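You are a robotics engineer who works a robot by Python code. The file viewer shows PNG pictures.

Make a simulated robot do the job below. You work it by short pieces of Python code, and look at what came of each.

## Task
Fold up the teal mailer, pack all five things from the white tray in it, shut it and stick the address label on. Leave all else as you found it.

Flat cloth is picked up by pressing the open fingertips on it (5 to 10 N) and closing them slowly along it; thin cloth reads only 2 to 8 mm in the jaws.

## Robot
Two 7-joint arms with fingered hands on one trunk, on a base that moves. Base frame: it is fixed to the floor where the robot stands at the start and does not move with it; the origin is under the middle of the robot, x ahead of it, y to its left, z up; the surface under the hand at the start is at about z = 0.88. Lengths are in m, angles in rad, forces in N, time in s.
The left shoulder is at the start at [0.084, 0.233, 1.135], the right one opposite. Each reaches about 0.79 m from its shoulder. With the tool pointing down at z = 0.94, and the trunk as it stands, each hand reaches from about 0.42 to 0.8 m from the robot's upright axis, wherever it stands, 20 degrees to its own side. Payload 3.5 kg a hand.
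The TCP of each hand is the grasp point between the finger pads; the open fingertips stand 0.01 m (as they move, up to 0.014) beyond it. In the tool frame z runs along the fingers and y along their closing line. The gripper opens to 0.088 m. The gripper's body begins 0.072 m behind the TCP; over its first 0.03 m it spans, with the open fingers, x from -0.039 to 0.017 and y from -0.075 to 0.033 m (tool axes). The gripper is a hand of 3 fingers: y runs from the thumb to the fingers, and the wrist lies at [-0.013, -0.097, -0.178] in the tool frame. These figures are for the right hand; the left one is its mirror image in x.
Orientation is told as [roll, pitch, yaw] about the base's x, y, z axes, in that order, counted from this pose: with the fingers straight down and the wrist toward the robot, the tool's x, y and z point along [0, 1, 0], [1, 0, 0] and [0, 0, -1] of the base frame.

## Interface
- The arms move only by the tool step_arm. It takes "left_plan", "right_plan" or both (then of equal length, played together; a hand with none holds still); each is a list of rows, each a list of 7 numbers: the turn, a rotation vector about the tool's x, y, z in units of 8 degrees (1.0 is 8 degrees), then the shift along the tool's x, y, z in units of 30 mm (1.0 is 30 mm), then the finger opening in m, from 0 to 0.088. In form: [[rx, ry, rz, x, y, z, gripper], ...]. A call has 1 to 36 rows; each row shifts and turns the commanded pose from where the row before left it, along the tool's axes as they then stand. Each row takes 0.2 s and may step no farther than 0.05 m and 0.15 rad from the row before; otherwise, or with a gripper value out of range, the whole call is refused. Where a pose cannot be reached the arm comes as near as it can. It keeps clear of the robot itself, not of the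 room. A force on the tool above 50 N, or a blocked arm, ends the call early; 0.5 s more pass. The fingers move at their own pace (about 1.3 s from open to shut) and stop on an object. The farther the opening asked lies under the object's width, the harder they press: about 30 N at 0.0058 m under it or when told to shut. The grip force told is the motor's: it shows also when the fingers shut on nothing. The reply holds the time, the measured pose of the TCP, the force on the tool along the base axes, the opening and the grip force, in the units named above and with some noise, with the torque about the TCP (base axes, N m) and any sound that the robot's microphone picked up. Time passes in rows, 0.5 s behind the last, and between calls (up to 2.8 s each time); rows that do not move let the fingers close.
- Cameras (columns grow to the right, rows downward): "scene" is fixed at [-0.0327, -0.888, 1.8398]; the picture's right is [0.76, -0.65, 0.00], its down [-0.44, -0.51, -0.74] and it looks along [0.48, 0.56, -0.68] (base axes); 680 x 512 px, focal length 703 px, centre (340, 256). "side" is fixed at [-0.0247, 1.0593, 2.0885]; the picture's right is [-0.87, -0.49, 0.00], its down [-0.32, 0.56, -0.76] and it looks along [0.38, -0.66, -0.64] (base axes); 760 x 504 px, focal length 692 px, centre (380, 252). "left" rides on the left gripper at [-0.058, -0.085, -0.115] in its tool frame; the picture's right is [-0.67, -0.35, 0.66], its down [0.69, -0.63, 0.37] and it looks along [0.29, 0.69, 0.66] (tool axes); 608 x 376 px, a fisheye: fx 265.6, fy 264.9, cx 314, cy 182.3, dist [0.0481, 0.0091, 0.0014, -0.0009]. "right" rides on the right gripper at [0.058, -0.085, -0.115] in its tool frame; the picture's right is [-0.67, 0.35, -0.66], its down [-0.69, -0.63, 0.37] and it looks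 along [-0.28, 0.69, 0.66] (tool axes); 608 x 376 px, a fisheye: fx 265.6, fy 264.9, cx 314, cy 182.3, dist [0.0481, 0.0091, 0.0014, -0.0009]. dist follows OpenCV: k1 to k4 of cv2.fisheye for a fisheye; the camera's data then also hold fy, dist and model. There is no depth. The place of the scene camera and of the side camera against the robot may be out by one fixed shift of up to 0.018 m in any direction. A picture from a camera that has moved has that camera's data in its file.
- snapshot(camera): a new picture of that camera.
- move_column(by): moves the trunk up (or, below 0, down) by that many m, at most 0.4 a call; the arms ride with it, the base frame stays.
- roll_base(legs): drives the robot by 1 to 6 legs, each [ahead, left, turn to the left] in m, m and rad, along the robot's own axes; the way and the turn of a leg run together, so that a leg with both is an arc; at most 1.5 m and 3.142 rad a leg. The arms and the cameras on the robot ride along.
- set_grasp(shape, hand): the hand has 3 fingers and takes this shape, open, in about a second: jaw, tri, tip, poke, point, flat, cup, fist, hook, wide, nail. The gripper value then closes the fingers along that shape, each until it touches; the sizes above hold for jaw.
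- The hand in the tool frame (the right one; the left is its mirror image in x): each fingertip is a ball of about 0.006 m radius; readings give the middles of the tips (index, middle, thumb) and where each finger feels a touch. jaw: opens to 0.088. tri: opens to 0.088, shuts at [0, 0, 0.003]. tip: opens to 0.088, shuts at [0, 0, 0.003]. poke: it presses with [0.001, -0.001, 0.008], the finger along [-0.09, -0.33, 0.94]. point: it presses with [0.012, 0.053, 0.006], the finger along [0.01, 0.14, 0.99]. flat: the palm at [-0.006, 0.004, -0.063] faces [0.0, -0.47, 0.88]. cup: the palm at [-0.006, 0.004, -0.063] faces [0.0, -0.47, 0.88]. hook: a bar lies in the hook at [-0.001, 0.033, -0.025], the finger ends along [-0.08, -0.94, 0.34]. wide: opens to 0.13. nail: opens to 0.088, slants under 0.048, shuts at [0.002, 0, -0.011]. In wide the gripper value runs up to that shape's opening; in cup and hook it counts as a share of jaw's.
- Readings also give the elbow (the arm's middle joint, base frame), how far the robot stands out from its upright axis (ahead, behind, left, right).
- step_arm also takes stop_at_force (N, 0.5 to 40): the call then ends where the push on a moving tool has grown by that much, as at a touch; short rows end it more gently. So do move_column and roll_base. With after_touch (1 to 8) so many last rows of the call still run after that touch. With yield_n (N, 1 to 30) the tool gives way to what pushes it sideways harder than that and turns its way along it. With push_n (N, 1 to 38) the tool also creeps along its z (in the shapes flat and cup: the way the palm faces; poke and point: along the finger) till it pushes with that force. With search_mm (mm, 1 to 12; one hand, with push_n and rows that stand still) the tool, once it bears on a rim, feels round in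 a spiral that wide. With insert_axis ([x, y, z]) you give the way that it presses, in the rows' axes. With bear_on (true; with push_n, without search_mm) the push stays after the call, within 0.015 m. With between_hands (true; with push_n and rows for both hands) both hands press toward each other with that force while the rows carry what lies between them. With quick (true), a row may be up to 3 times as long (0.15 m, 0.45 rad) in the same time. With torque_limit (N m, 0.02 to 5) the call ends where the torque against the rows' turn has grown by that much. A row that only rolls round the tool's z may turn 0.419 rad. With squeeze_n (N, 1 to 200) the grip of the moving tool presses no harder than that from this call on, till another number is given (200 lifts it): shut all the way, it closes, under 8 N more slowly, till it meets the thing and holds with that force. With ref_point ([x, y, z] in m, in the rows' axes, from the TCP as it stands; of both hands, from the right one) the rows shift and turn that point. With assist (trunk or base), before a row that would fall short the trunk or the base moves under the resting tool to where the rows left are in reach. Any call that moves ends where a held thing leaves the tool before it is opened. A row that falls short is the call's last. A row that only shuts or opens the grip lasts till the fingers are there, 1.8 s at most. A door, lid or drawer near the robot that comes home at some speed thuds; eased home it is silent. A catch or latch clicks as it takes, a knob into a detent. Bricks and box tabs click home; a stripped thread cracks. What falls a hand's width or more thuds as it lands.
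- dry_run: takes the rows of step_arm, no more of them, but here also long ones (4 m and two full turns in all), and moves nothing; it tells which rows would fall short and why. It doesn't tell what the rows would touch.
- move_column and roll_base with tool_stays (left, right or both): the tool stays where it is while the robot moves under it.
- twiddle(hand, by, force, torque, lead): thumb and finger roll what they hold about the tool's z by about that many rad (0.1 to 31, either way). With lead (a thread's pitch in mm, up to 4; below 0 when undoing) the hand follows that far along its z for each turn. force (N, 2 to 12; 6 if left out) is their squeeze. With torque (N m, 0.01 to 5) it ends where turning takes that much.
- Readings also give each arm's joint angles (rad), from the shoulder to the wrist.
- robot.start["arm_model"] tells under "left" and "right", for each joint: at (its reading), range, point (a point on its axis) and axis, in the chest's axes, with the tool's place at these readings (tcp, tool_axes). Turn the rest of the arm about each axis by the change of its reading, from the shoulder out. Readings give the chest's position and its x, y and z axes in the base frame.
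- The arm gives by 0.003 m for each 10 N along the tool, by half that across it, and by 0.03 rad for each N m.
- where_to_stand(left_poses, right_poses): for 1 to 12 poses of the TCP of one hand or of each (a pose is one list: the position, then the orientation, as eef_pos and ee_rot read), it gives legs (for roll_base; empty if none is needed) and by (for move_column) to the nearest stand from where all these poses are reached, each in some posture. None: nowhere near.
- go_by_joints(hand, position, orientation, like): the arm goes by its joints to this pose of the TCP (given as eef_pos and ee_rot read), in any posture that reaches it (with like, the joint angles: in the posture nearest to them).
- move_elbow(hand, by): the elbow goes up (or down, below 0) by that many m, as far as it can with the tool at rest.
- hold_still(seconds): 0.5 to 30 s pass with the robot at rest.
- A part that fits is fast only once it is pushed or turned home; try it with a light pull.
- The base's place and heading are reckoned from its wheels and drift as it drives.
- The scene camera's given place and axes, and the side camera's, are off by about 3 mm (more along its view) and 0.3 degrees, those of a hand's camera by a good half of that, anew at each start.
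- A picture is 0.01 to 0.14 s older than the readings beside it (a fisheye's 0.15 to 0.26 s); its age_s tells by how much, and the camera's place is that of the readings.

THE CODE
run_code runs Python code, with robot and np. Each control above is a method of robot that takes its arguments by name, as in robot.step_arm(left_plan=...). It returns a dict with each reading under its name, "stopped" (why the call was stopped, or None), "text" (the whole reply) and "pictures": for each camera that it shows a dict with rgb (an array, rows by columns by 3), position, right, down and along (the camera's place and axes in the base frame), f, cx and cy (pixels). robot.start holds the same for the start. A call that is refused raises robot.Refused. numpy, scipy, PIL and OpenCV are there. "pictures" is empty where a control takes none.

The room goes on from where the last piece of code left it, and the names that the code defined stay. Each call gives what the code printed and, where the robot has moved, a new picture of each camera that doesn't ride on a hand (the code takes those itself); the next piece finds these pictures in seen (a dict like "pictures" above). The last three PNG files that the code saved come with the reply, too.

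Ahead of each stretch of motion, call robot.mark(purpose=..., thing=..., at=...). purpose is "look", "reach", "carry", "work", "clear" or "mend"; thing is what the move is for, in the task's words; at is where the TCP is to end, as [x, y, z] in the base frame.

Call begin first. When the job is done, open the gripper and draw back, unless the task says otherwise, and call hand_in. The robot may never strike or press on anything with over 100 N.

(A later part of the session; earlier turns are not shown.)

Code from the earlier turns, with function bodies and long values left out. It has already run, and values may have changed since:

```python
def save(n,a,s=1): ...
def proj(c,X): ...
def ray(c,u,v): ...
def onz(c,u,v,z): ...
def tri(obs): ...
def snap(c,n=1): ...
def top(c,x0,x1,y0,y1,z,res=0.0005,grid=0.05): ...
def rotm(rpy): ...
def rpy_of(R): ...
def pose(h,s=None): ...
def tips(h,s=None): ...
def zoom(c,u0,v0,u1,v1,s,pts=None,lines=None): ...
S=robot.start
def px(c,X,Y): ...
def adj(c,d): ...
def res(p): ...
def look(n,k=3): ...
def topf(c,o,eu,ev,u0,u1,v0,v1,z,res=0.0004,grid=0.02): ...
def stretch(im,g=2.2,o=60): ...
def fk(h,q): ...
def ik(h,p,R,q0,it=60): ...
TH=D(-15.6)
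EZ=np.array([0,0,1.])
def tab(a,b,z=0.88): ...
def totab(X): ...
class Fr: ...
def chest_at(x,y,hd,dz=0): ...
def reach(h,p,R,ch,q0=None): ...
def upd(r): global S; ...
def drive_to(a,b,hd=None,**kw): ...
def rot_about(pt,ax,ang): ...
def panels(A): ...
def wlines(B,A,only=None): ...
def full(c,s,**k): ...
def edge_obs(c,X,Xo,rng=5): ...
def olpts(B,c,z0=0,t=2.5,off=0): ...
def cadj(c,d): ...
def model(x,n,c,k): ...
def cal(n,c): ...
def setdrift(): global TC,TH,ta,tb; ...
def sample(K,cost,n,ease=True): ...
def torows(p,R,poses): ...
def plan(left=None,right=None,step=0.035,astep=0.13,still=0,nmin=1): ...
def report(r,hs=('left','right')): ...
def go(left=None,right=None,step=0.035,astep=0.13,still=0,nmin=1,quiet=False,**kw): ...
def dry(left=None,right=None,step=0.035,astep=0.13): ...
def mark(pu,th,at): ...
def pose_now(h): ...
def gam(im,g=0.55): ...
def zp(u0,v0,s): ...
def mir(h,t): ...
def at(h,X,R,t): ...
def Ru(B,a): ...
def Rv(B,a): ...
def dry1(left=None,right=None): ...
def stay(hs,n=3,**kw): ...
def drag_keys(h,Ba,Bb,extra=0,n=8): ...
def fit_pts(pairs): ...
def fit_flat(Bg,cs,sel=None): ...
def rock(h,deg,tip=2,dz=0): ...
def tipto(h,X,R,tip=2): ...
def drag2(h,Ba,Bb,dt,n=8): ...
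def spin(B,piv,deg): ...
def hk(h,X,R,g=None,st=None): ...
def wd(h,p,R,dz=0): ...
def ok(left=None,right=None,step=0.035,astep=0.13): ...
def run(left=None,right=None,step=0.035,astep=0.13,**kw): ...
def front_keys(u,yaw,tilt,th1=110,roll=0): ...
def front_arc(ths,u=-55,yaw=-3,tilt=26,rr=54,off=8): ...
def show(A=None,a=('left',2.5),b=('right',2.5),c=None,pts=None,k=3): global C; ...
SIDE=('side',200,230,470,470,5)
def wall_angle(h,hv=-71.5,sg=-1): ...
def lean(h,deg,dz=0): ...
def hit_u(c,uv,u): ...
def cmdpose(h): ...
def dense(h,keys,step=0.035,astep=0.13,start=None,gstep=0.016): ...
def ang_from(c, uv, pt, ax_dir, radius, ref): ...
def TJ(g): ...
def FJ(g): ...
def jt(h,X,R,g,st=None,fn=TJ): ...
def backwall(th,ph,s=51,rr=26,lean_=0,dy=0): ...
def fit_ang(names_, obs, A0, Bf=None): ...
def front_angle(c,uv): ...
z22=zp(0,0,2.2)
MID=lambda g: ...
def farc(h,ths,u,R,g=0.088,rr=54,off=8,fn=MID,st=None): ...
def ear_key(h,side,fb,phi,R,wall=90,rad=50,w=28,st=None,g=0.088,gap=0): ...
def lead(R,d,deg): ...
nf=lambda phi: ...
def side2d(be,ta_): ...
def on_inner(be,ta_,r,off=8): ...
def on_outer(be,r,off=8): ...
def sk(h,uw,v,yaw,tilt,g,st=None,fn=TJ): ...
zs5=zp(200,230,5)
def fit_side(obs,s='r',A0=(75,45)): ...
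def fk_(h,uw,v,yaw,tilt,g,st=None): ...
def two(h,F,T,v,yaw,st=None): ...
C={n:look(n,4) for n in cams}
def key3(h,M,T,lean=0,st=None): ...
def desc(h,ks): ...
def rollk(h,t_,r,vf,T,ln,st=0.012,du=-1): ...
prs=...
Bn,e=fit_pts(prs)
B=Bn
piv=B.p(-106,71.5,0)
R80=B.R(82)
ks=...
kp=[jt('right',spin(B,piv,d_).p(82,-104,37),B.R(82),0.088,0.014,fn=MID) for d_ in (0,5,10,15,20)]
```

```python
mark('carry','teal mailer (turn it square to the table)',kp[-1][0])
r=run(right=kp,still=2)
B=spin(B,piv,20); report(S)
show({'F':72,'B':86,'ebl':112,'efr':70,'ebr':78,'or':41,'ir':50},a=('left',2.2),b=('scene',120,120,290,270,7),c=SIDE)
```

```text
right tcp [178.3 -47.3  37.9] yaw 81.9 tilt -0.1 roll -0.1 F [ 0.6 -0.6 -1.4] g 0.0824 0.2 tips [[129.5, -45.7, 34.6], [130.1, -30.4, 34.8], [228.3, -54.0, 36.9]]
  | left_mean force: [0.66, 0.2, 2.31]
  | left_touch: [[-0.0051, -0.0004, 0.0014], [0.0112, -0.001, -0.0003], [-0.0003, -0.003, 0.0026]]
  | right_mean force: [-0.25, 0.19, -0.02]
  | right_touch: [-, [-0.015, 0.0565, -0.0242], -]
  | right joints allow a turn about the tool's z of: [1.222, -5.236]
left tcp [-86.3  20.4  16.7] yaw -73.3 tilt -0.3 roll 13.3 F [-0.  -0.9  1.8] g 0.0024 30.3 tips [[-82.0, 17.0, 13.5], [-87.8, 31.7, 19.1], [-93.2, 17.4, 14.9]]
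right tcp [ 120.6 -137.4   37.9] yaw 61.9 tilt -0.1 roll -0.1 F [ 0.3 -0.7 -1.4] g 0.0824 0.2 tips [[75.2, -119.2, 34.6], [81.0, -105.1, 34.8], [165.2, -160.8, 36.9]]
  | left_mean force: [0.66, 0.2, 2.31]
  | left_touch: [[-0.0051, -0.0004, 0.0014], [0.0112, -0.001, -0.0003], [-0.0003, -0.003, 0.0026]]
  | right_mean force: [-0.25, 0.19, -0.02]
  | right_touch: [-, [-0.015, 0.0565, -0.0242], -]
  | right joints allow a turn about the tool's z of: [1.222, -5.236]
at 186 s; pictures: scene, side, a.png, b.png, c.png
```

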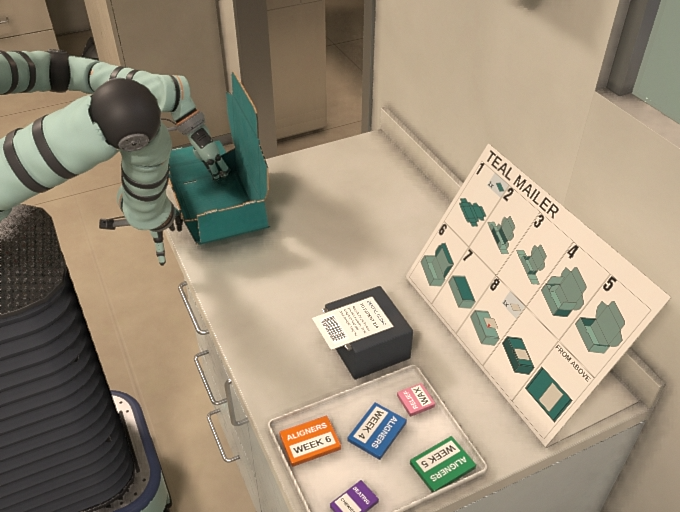

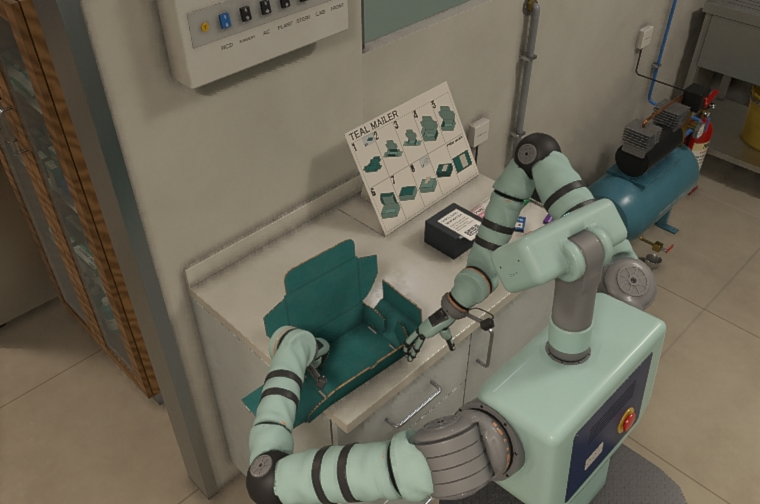

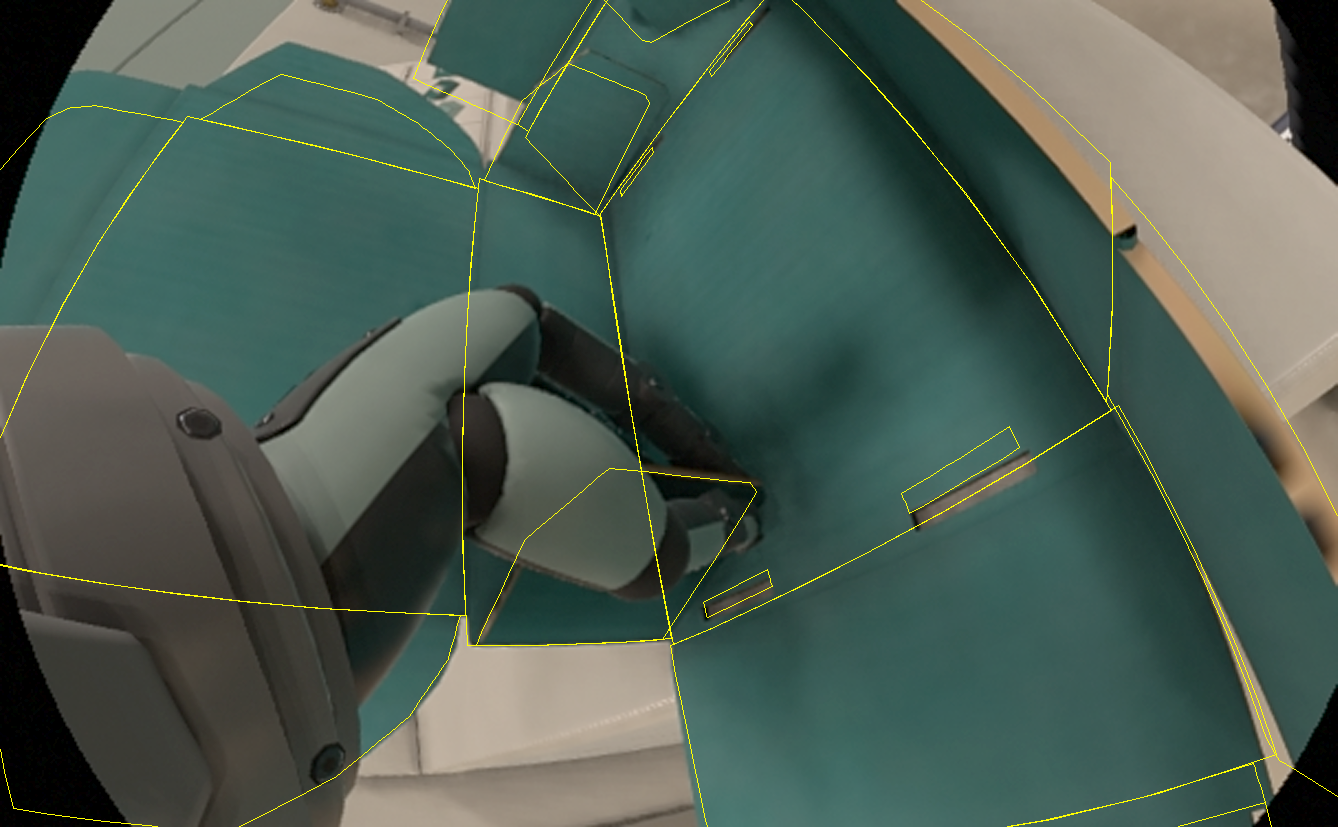

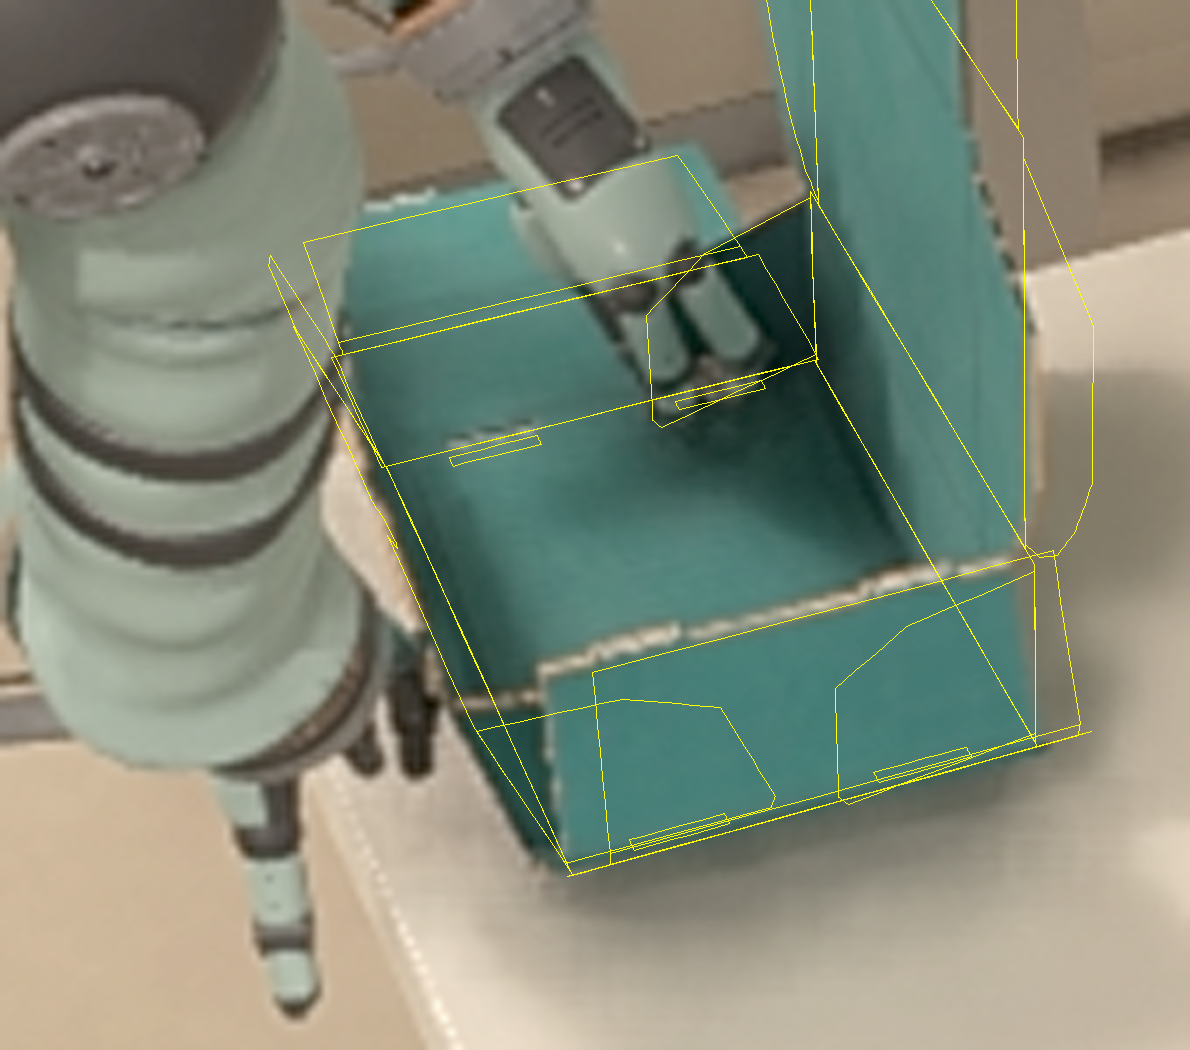

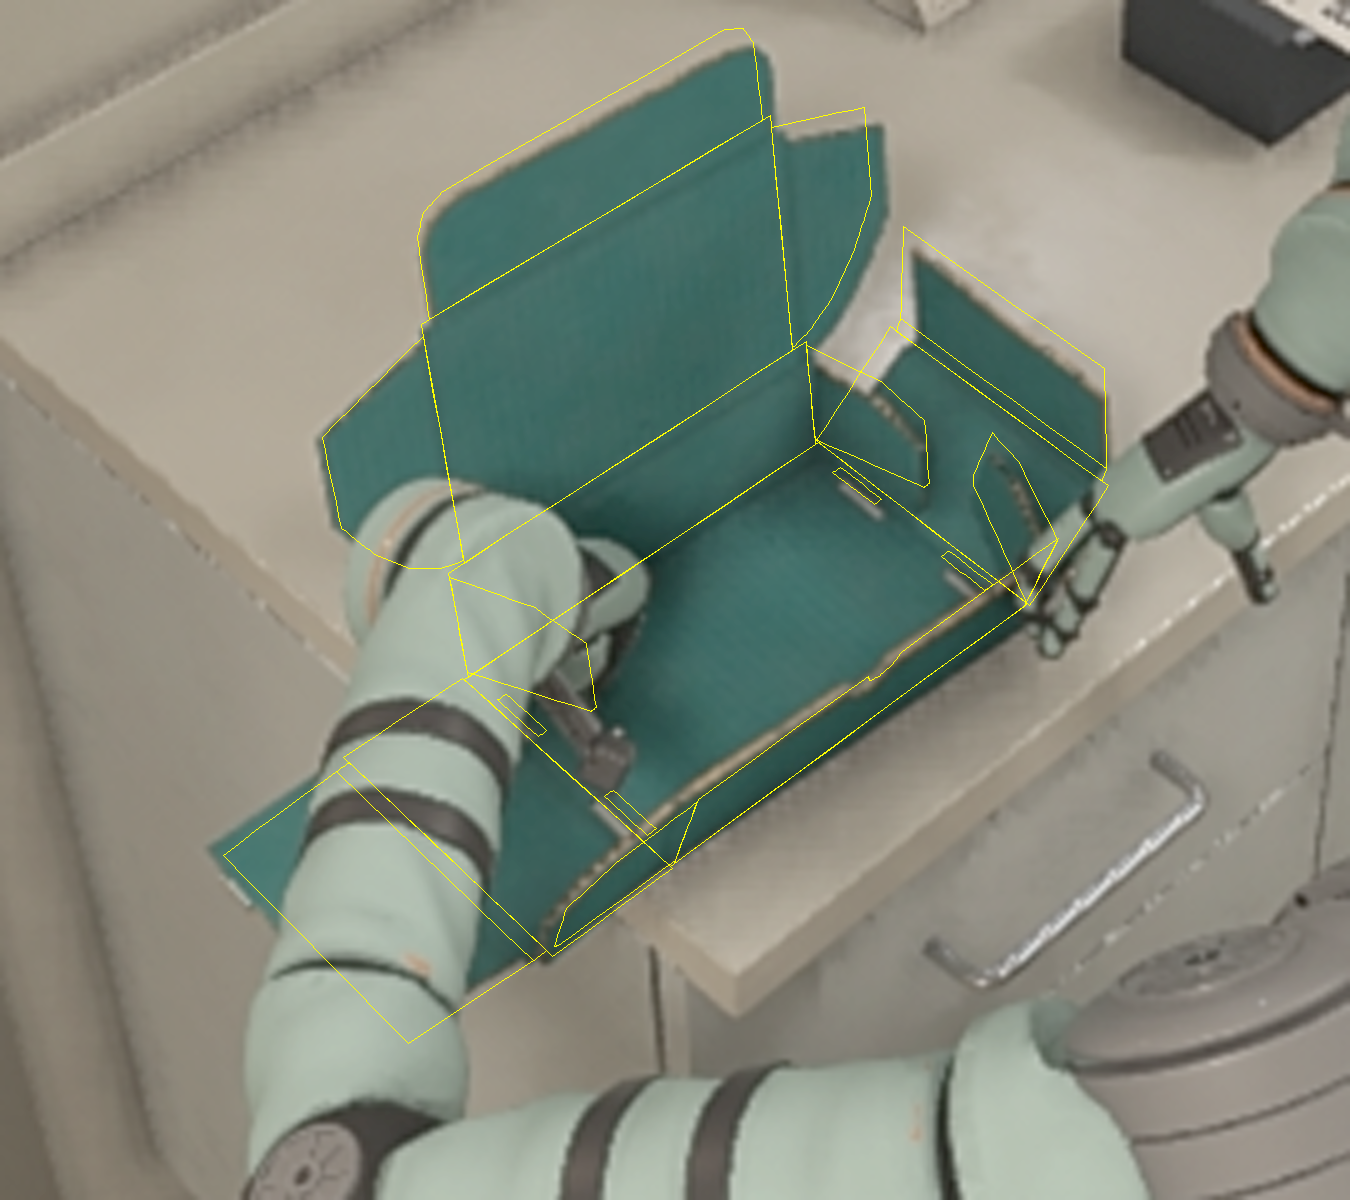

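```python
zc7=zp(120,120,7)
prs=[((-102,37.5),onz(C['left'],*z22(737,600),0.882)),((-102,-37.5),onz(C['left'],*z22(973,490),0.882)),((102,37.5),onz(C['side'],*zs5(861,500),0.882)),((-102,-37.5),onz(C['scene'],*zc7(494,436),0.882))]
Bn,e=fit_pts(prs); print(e,totab(Bn.o),np.degrees(Bn.hd-TH),B.inv(Bn.o).round(1),np.degrees(Bn.hd-B.hd))
for a_,X in prs: print(a_,Bn.inv(X).round(1))
B=Bn; report(S); print(front_angle(C['side'],zs5(780,738)),front_angle(C['left'],z22(1020,110)))
def sweepk(h,be,t_,r,T,ln,st=0.02,vf=-40,off=8.5,dm=12.5):
    q=on_inner(be,t_,r,off); return key3(h,(q[0]+dm,vf,q[1]),T,ln,st)
kF=[key3('right',(100,-116,42),(180,-168,42),0,0.02),key3('right',(160,-112,68),(228,-166,52),-4,0.03),key3('right',(192,-92,88),(248,-150,56),-10,0.03),key3('right',(194,-44,90),(232,-112,52),-14,0.03)]
kS=[sweepk('right',41,50,38,(214,-110,52),-14,0.012),sweepk('right',55,54,39,(182,-111,54),-14),sweepk('right',68,58,40,(150,-112,54),-14),sweepk('right',79,64,41,(120,-112,50),-13),sweepk('right',86,72,42,(98,-112,46),-12,0.014)]
desc('right',kF+kS); print(ok(right=kF+kS))
kB=[sweepk('right',88,76,42,(96,-96,46),-10,0.008),sweepk('right',89,80,42,(94,-81,48),-8,0.008)]
kC=[rollk('right',t_,r,-42,T,ln) for t_,r,T,ln in [(95,35,(93,-81,48),0),(112,38,(92,-81,46),2),(130,41,(92,-81,42),4),(148,43,(93,-81,38),6),(165,44,(95,-81,34),7),(180,44,(97,-81,30),8)]]
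desc('right',kB+kC); dry1(right=kF+kS+kB+kC)
```

```text
0.0023149674251813357 [0.1184 0.125  0.88  ] -3.7589033721691063 [-4.9 -3.6  0. ] -2.437550439161994
(-102, 37.5) [-100.2   37.8    2. ]
(-102, -37.5) [-100.4  -39.4    2. ]
(102, 37.5) [101.1  37.8   2. ]
(-102, -37.5) [-104.5  -36.3    2. ]
left tcp [-82.3  20.5  16.7] yaw -70.9 tilt -0.3 roll 13.3 F [ 0.  -0.9  1.8] g 0.0024 30.3 tips [[-77.8, 17.3, 13.5], [-84.3, 31.8, 19.1], [-89.0, 17.3, 14.9]]
right tcp [ 131.1 -128.3   37.9] yaw 64.4 tilt -0.1 roll -0.1 F [ 0.4 -0.7 -1.4] g 0.0824 0.2 tips [[85.0, -112.0, 34.6], [90.2, -97.7, 34.8], [176.7, -149.8, 36.9]]
  | left_mean force: [0.66, 0.2, 2.31]
  | left_touch: [[-0.0051, -0.0004, 0.0014], [0.0112, -0.001, -0.0003], [-0.0003, -0.003, 0.0026]]
  | right_mean force: [-0.25, 0.19, -0.02]
  | right_touch: [-, [-0.015, 0.0565, -0.0242], -]
  | right joints allow a turn about the tool's z of: [1.222, -5.236]
(np.float64(0.5720285456446884), np.float64(74.0)) (np.float64(3.150117586780992), np.float64(75.0))
[ 100. -116.   42.] [ 180. -168.   42.] g 0.083 yaw 62 tilt -0 roll 0 wd 0.279
[ 160. -112.   68.] [ 228. -166.   52.] g 0.076 yaw 57 tilt 11 roll 1 wd 0.254
[192. -92.  88.] [ 248. -150.   56.] g 0.074 yaw 50 tilt 22 roll 5 wd 0.262
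[194. -44.  90.] [ 232. -112.   52.] g 0.074 yaw 36 tilt 27 roll 10 wd 0.279
[181. -40.  89.] [ 214. -110.   52.] g 0.073 yaw 32 tilt 27 roll 10 wd 0.273
[155. -40. 102.] [ 182. -111.   54.] g 0.078 yaw 28 tilt 34 roll 11 wd 0.264
[128. -40. 107.] [ 150. -112.   54.] g 0.080 yaw 24 tilt 36 roll 12 wd 0.264
[103. -40. 104.] [ 120. -112.   50.] g 0.079 yaw 20 tilt 38 roll 11 wd 0.271
[ 86. -40.  97.] [  98. -112.   46.] g 0.077 yaw 17 tilt 36 roll 10 wd 0.280
True
[ 81. -40.  93.] [ 96. -96.  46.] g 0.062 yaw 24 tilt 40 roll 6 wd 0.291
[ 78. -40.  89.] [ 94. -81.  48.] g 0.048 yaw 34 tilt 44 roll 2 wd 0.304
[ 66. -42.  78.] [ 93. -81.  48.] g 0.043 yaw 45 tilt 32 roll -6 wd 0.302
[ 63. -42.  65.] [ 92. -81.  46.] g 0.040 yaw 47 tilt 21 roll -6 wd 0.312
[ 64. -42.  51.] [ 92. -81.  42.] g 0.036 yaw 47 tilt 9 roll -5 wd 0.330
[ 70. -42.  37.] [ 93. -81.  38.] g 0.032 yaw 42 tilt -2 roll -5 wd 0.353
[ 80. -42.  28.] [ 95. -81.  34.] g 0.029 yaw 33 tilt -9 roll -5 wd 0.373
[ 91. -42.  23.] [ 97. -81.  30.] g 0.027 yaw 21 tilt -11 roll -6 wd 0.378
every row is in reach
right fingertips at the last pose, as now bent (base frame): [[0.517, 0.134, 0.899], [0.519, 0.12, 0.9], [0.421, 0.127, 0.92]]
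at 186 s; pictures: scene, side
```

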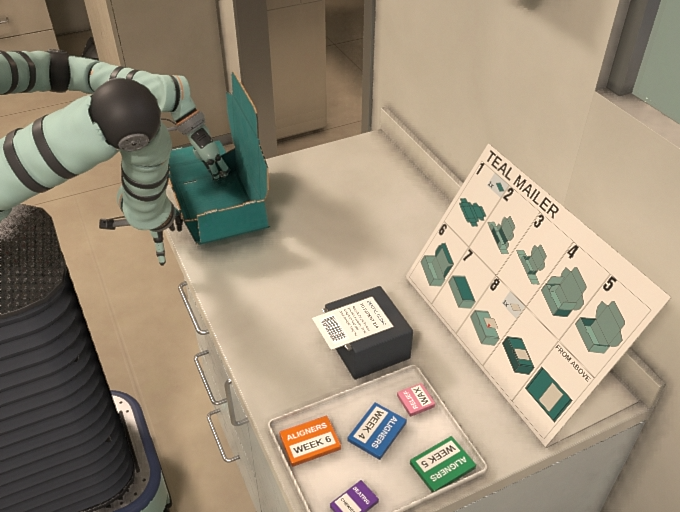

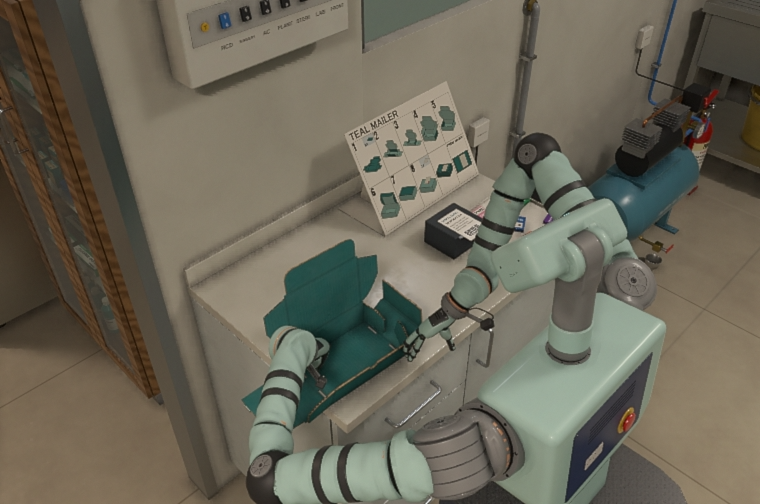

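```python
mark('reach','teal mailer (right inner wall)',kF[-1][0])
r=run(right=kF)
mark('work','teal mailer (right side wall up)',kS[-1][0])
r=run(right=kS,still=2); report(S,['left'])
show({'F':72,'B':86,'ebl':114,'efr':88,'ebr':88,'or':86,'ir':72},a=('left',2.2),b=('right',2.2),c=SIDE)
```

```text
right tcp [209.9 -79.9  75.9] yaw 35.6 tilt 27.3 roll 9.9 F [ 0.1 -0.1 -0.1] g 0.0742 0.0 tips [[182.9, -51.7, 93.2], [193.4, -42.2, 92.4], [231.5, -111.2, 53.4]]
  | left_touch: [[-0.0048, -0.0004, 0.0013], [0.0102, -0.0012, 0.0], [-0.001, -0.0026, 0.0023]]
  | right joints allow a turn about the tool's z of: [1.047, -0.349]
right tcp [ 89.7 -79.4  77.5] yaw 17.0 tilt 36.4 roll 10.1 F [0.3 0.3 1.4] g 0.0762 0.0 tips [[73.4, -44.4, 102.9], [86.6, -40.6, 100.1], [99.2, -112.3, 48.5]]
  | left_mean force: [0.47, 0.08, 2.48]
  | left_touch: [[-0.0047, 0.0005, 0.0024], [0.0087, -0.001, -0.0002], [-0.0014, -0.0034, 0.0019]]
  | right_mean force: [-0.04, -0.47, 0.63]
  | right_touch: [[0.006, 0.0447, 0.0073], -, -]
  | right joints allow a turn about the tool's z of: [1.396, -4.712]
left tcp [-82.4  20.5  18.4] yaw -70.8 tilt -0.3 roll 13.3 F [-0.5 -0.1  2. ] g 0.0024 29.8 tips [[-77.9, 17.3, 15.2], [-82.9, 29.1, 20.2], [-89.1, 17.2, 16.6]]
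  | left_mean force: [0.47, 0.08, 2.48]
  | left_touch: [[-0.0047, 0.0005, 0.0024], [0.0087, -0.001, -0.0002], [-0.0014, -0.0034, 0.0019]]
  | right_mean force: [-0.04, -0.47, 0.63]
  | right_touch: [[0.006, 0.0447, 0.0073], -, -]
  | right joints allow a turn about the tool's z of: [1.396, -4.712]
at 192 s; pictures: scene, side, a.png, b.png, c.png
```

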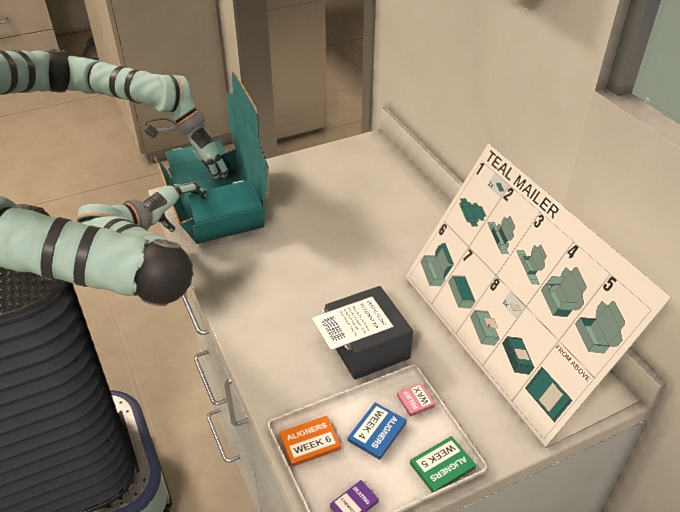

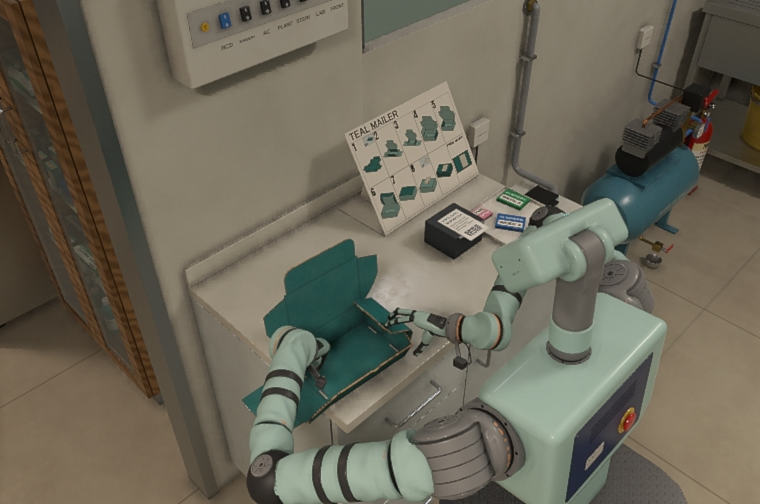

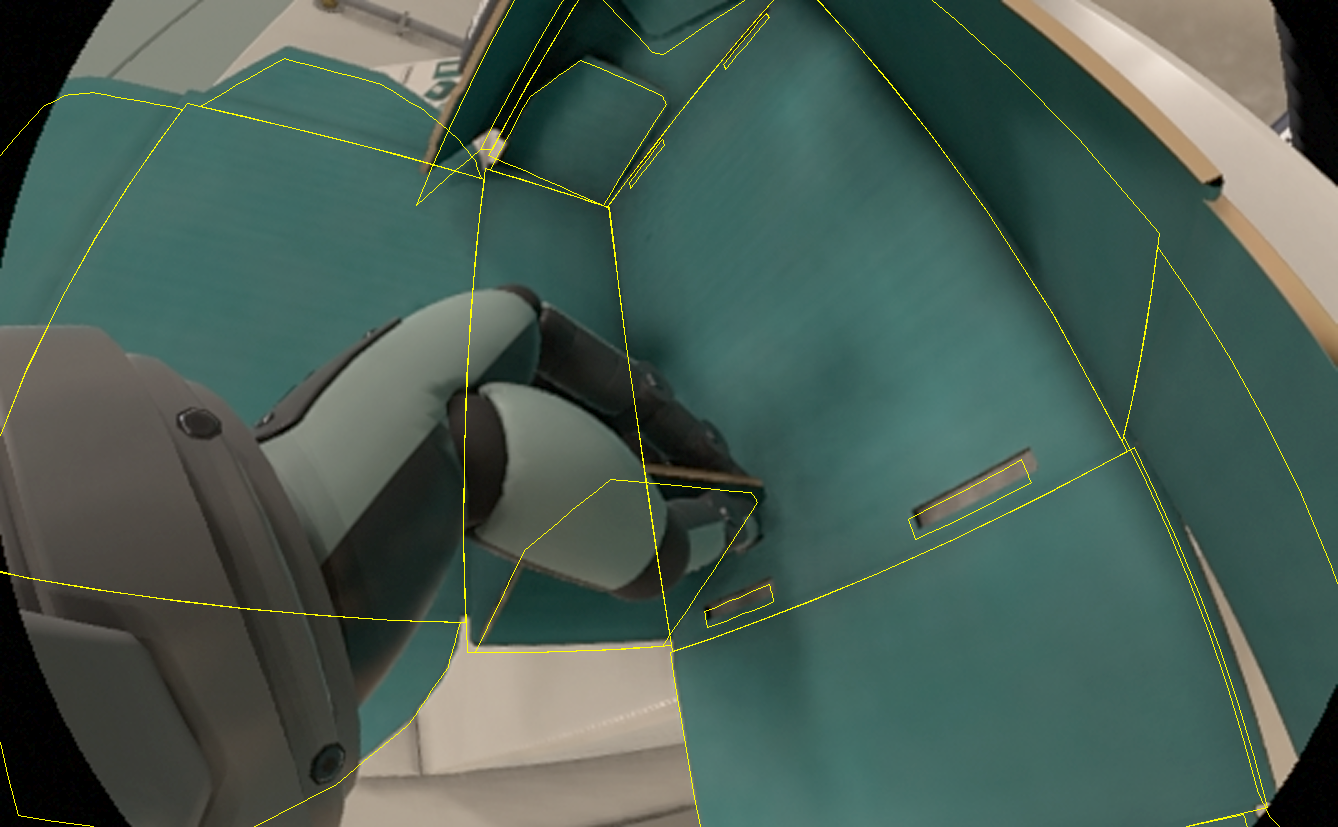

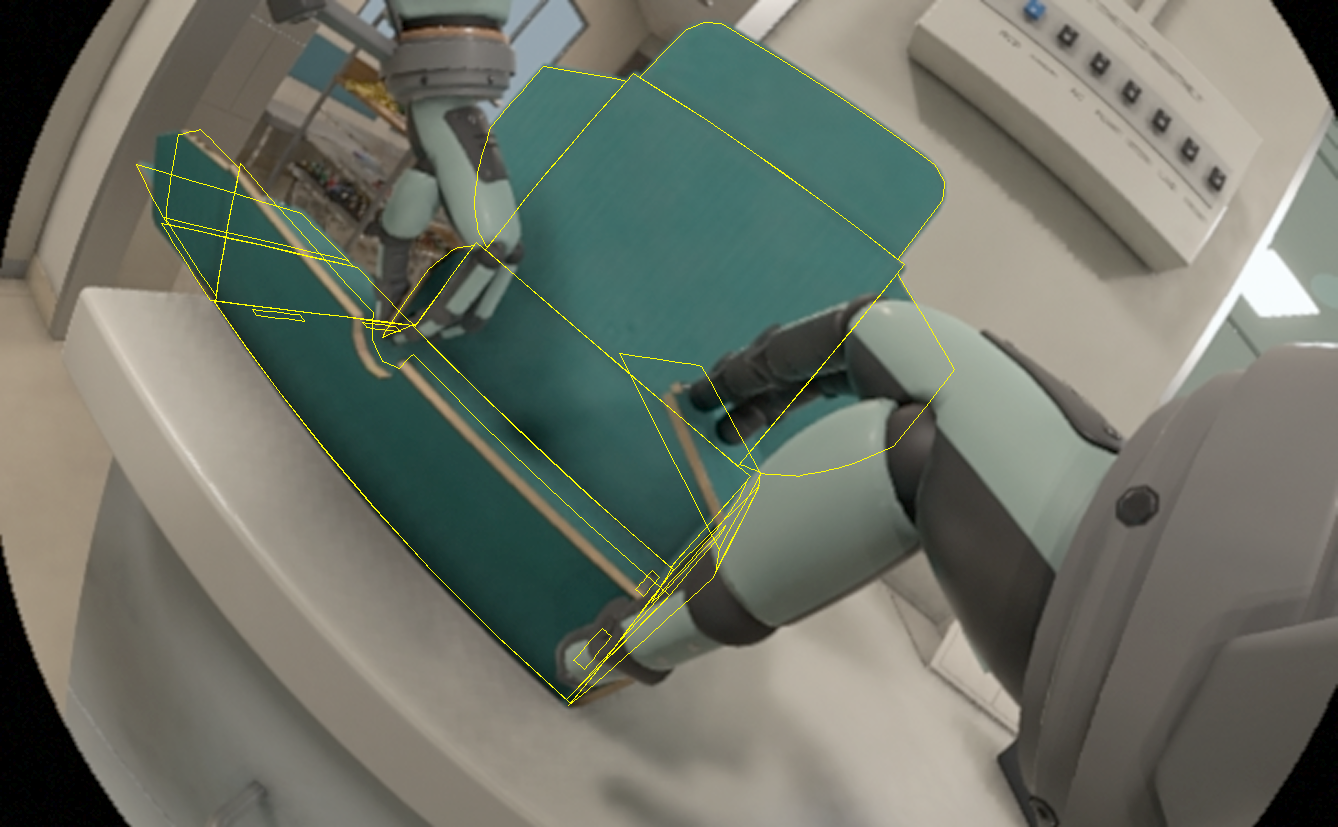

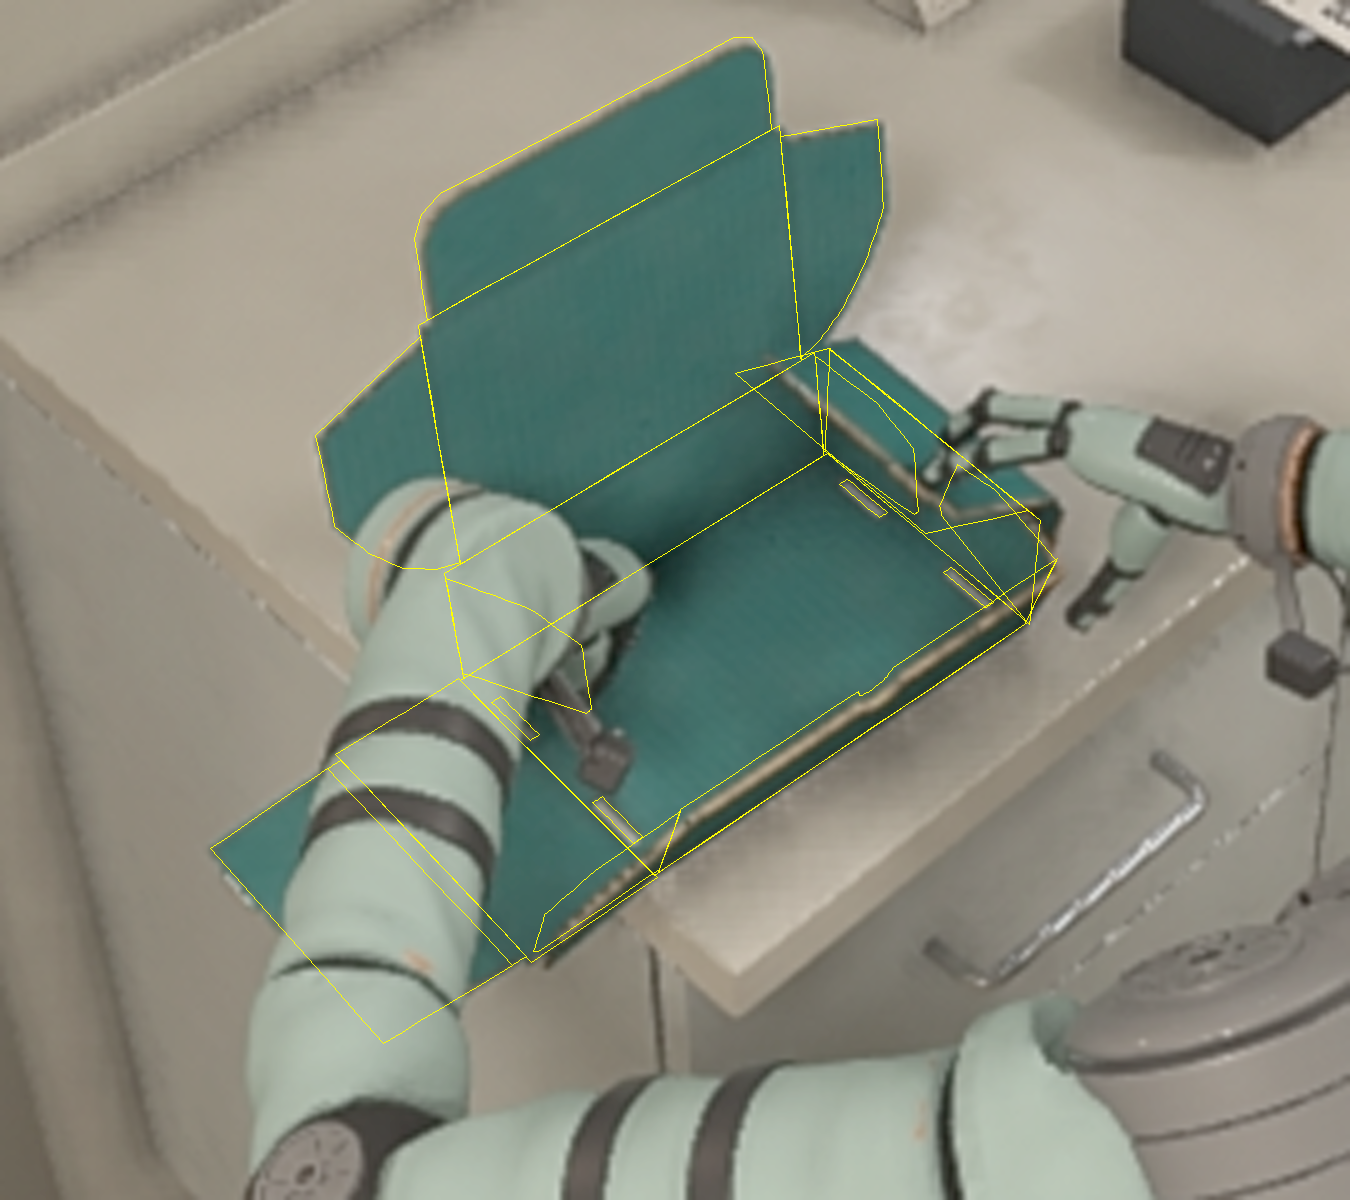

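```python
print(fit_side([(C['right'],z22(672,398),'i',1),(C['side'],zs5(955,513),'i',1),(C['side'],zs5(768,360),'i',2),(C['left'],z22(428,168),'i',2)]))
(be,t_),_=fit_side([(C['right'],z22(672,398),'i',1),(C['side'],zs5(955,513),'i',1),(C['side'],zs5(768,360),'i',2),(C['left'],z22(428,168),'i',2)])
h0,h1,h2,e1,e2=side2d(be,t_)
for t in B.inv(tips('right'))[:2]:
    d=t[[0,2]]-h2; print('r',d@e2,'off',d@np.array([e2[1],-e2[0]]))
print(front_angle(C['right'],z22(520,485)),front_angle(C['side'],zs5(780,757)))
```

```text
(array([69.6, 85.5]), np.float64(2.7))
r 63.743174544121324 off 6.825961437345314
r 50.60469364690532 off 9.837101584755867
(np.float64(0.538734343320039), np.float64(165.75)) (np.float64(0.6009369665035981), np.float64(68.0))
at 192 s; pictures: none, as the robot has not moved
```

```python
mark('work','teal mailer (hold it down by the left back ear)',pose('left')[0]-0.004*EZ)
r=stay(['left'],6,push_n=16,bear_on=True)
kB=[key3('right',(85,-40,99),(96,-101,44),-10,0.008),key3('right',(80,-40,95),(94,-82,45),-8,0.007)]
desc('right',kB)
mark('work','teal mailer (push the front wall upright)',kB[-1][0])
r=run(right=kB,still=2); report(S,['left'])
show({'F':88,'B':91,'ebl':114,'efr':88,'ebr':88,'or':78,'ir':82},a=('left',2.2),b=('right',2.2),c=SIDE)
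```

```text
left tcp [-80.   20.   13.3] yaw -70.8 tilt -0.2 roll 13.5 F [ 0.  -5.6 15.2] g 0.0025 30.1 tips [[-76.3, 16.5, 9.8], [-80.5, 28.6, 15.1], [-85.8, 16.6, 11.1]]
  | left_mean force: [-3.61, 0.58, 9.46]
  | left_still pressing with: 16
  | left_touch: [[-0.0059, 0.0009, 0.0028], [0.009, -0.0023, -0.0002], [-0.0021, -0.0039, 0.0026]]
  | right_mean force: [0.24, -0.07, 0.62]
  | right_touch: [[0.0059, 0.0414, 0.0072], -, -]
  | left joints allow a turn about the tool's z of: [3.84, -2.618]
[ 85. -40.  99.] [  96. -101.   44.] g 0.070 yaw 19 tilt 43 roll 7 wd 0.293
[ 80. -40.  95.] [ 94. -82.  45.] g 0.054 yaw 30 tilt 49 roll 2 wd 0.312
right tcp [ 82.9 -64.4  70.6] yaw 29.7 tilt 48.8 roll 2.2 F [ 0.8 -2.8  2.1] g 0.0319 1.5 tips [[71.5, -54.0, 84.0], [81.9, -44.6, 84.8], [88.3, -74.8, 52.0]]
  | left_mean force: [-4.64, 0.82, 14.26]
  | left_still pressing with: 16
  | left_touch: [[-0.0055, -0.0001, 0.0034], [0.009, -0.0013, 0.0005], [-0.0013, -0.0039, 0.0027]]
  | right_mean force: [-1.56, -0.06, 1.01]
  | right_touch: [[0.0046, 0.0172, 0.0072], -, [-0.0042, -0.0225, 0.0088]]
  | right joints allow a turn about the tool's z of: [1.745, -2.618]
left tcp [-80.9  20.7  14.2] yaw -70.9 tilt -0.1 roll 13.5 F [ 0.8 -3.9 14.7] g 0.0024 29.8 tips [[-76.4, 17.8, 11.1], [-81.3, 29.4, 16.0], [-86.7, 17.3, 11.9]]
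  | left_mean force: [-4.64, 0.82, 14.26]
  | left_still pressing with: 16
  | left_touch: [[-0.0055, -0.0001, 0.0034], [0.009, -0.0013, 0.0005], [-0.0013, -0.0039, 0.0027]]
  | right_mean force: [-1.56, -0.06, 1.01]
  | right_touch: [[0.0046, 0.0172, 0.0072], -, [-0.0042, -0.0225, 0.0088]]
  | right joints allow a turn about the tool's z of: [1.745, -2.618]
at 196 s; pictures: scene, side, a.png, b.png, c.png
```

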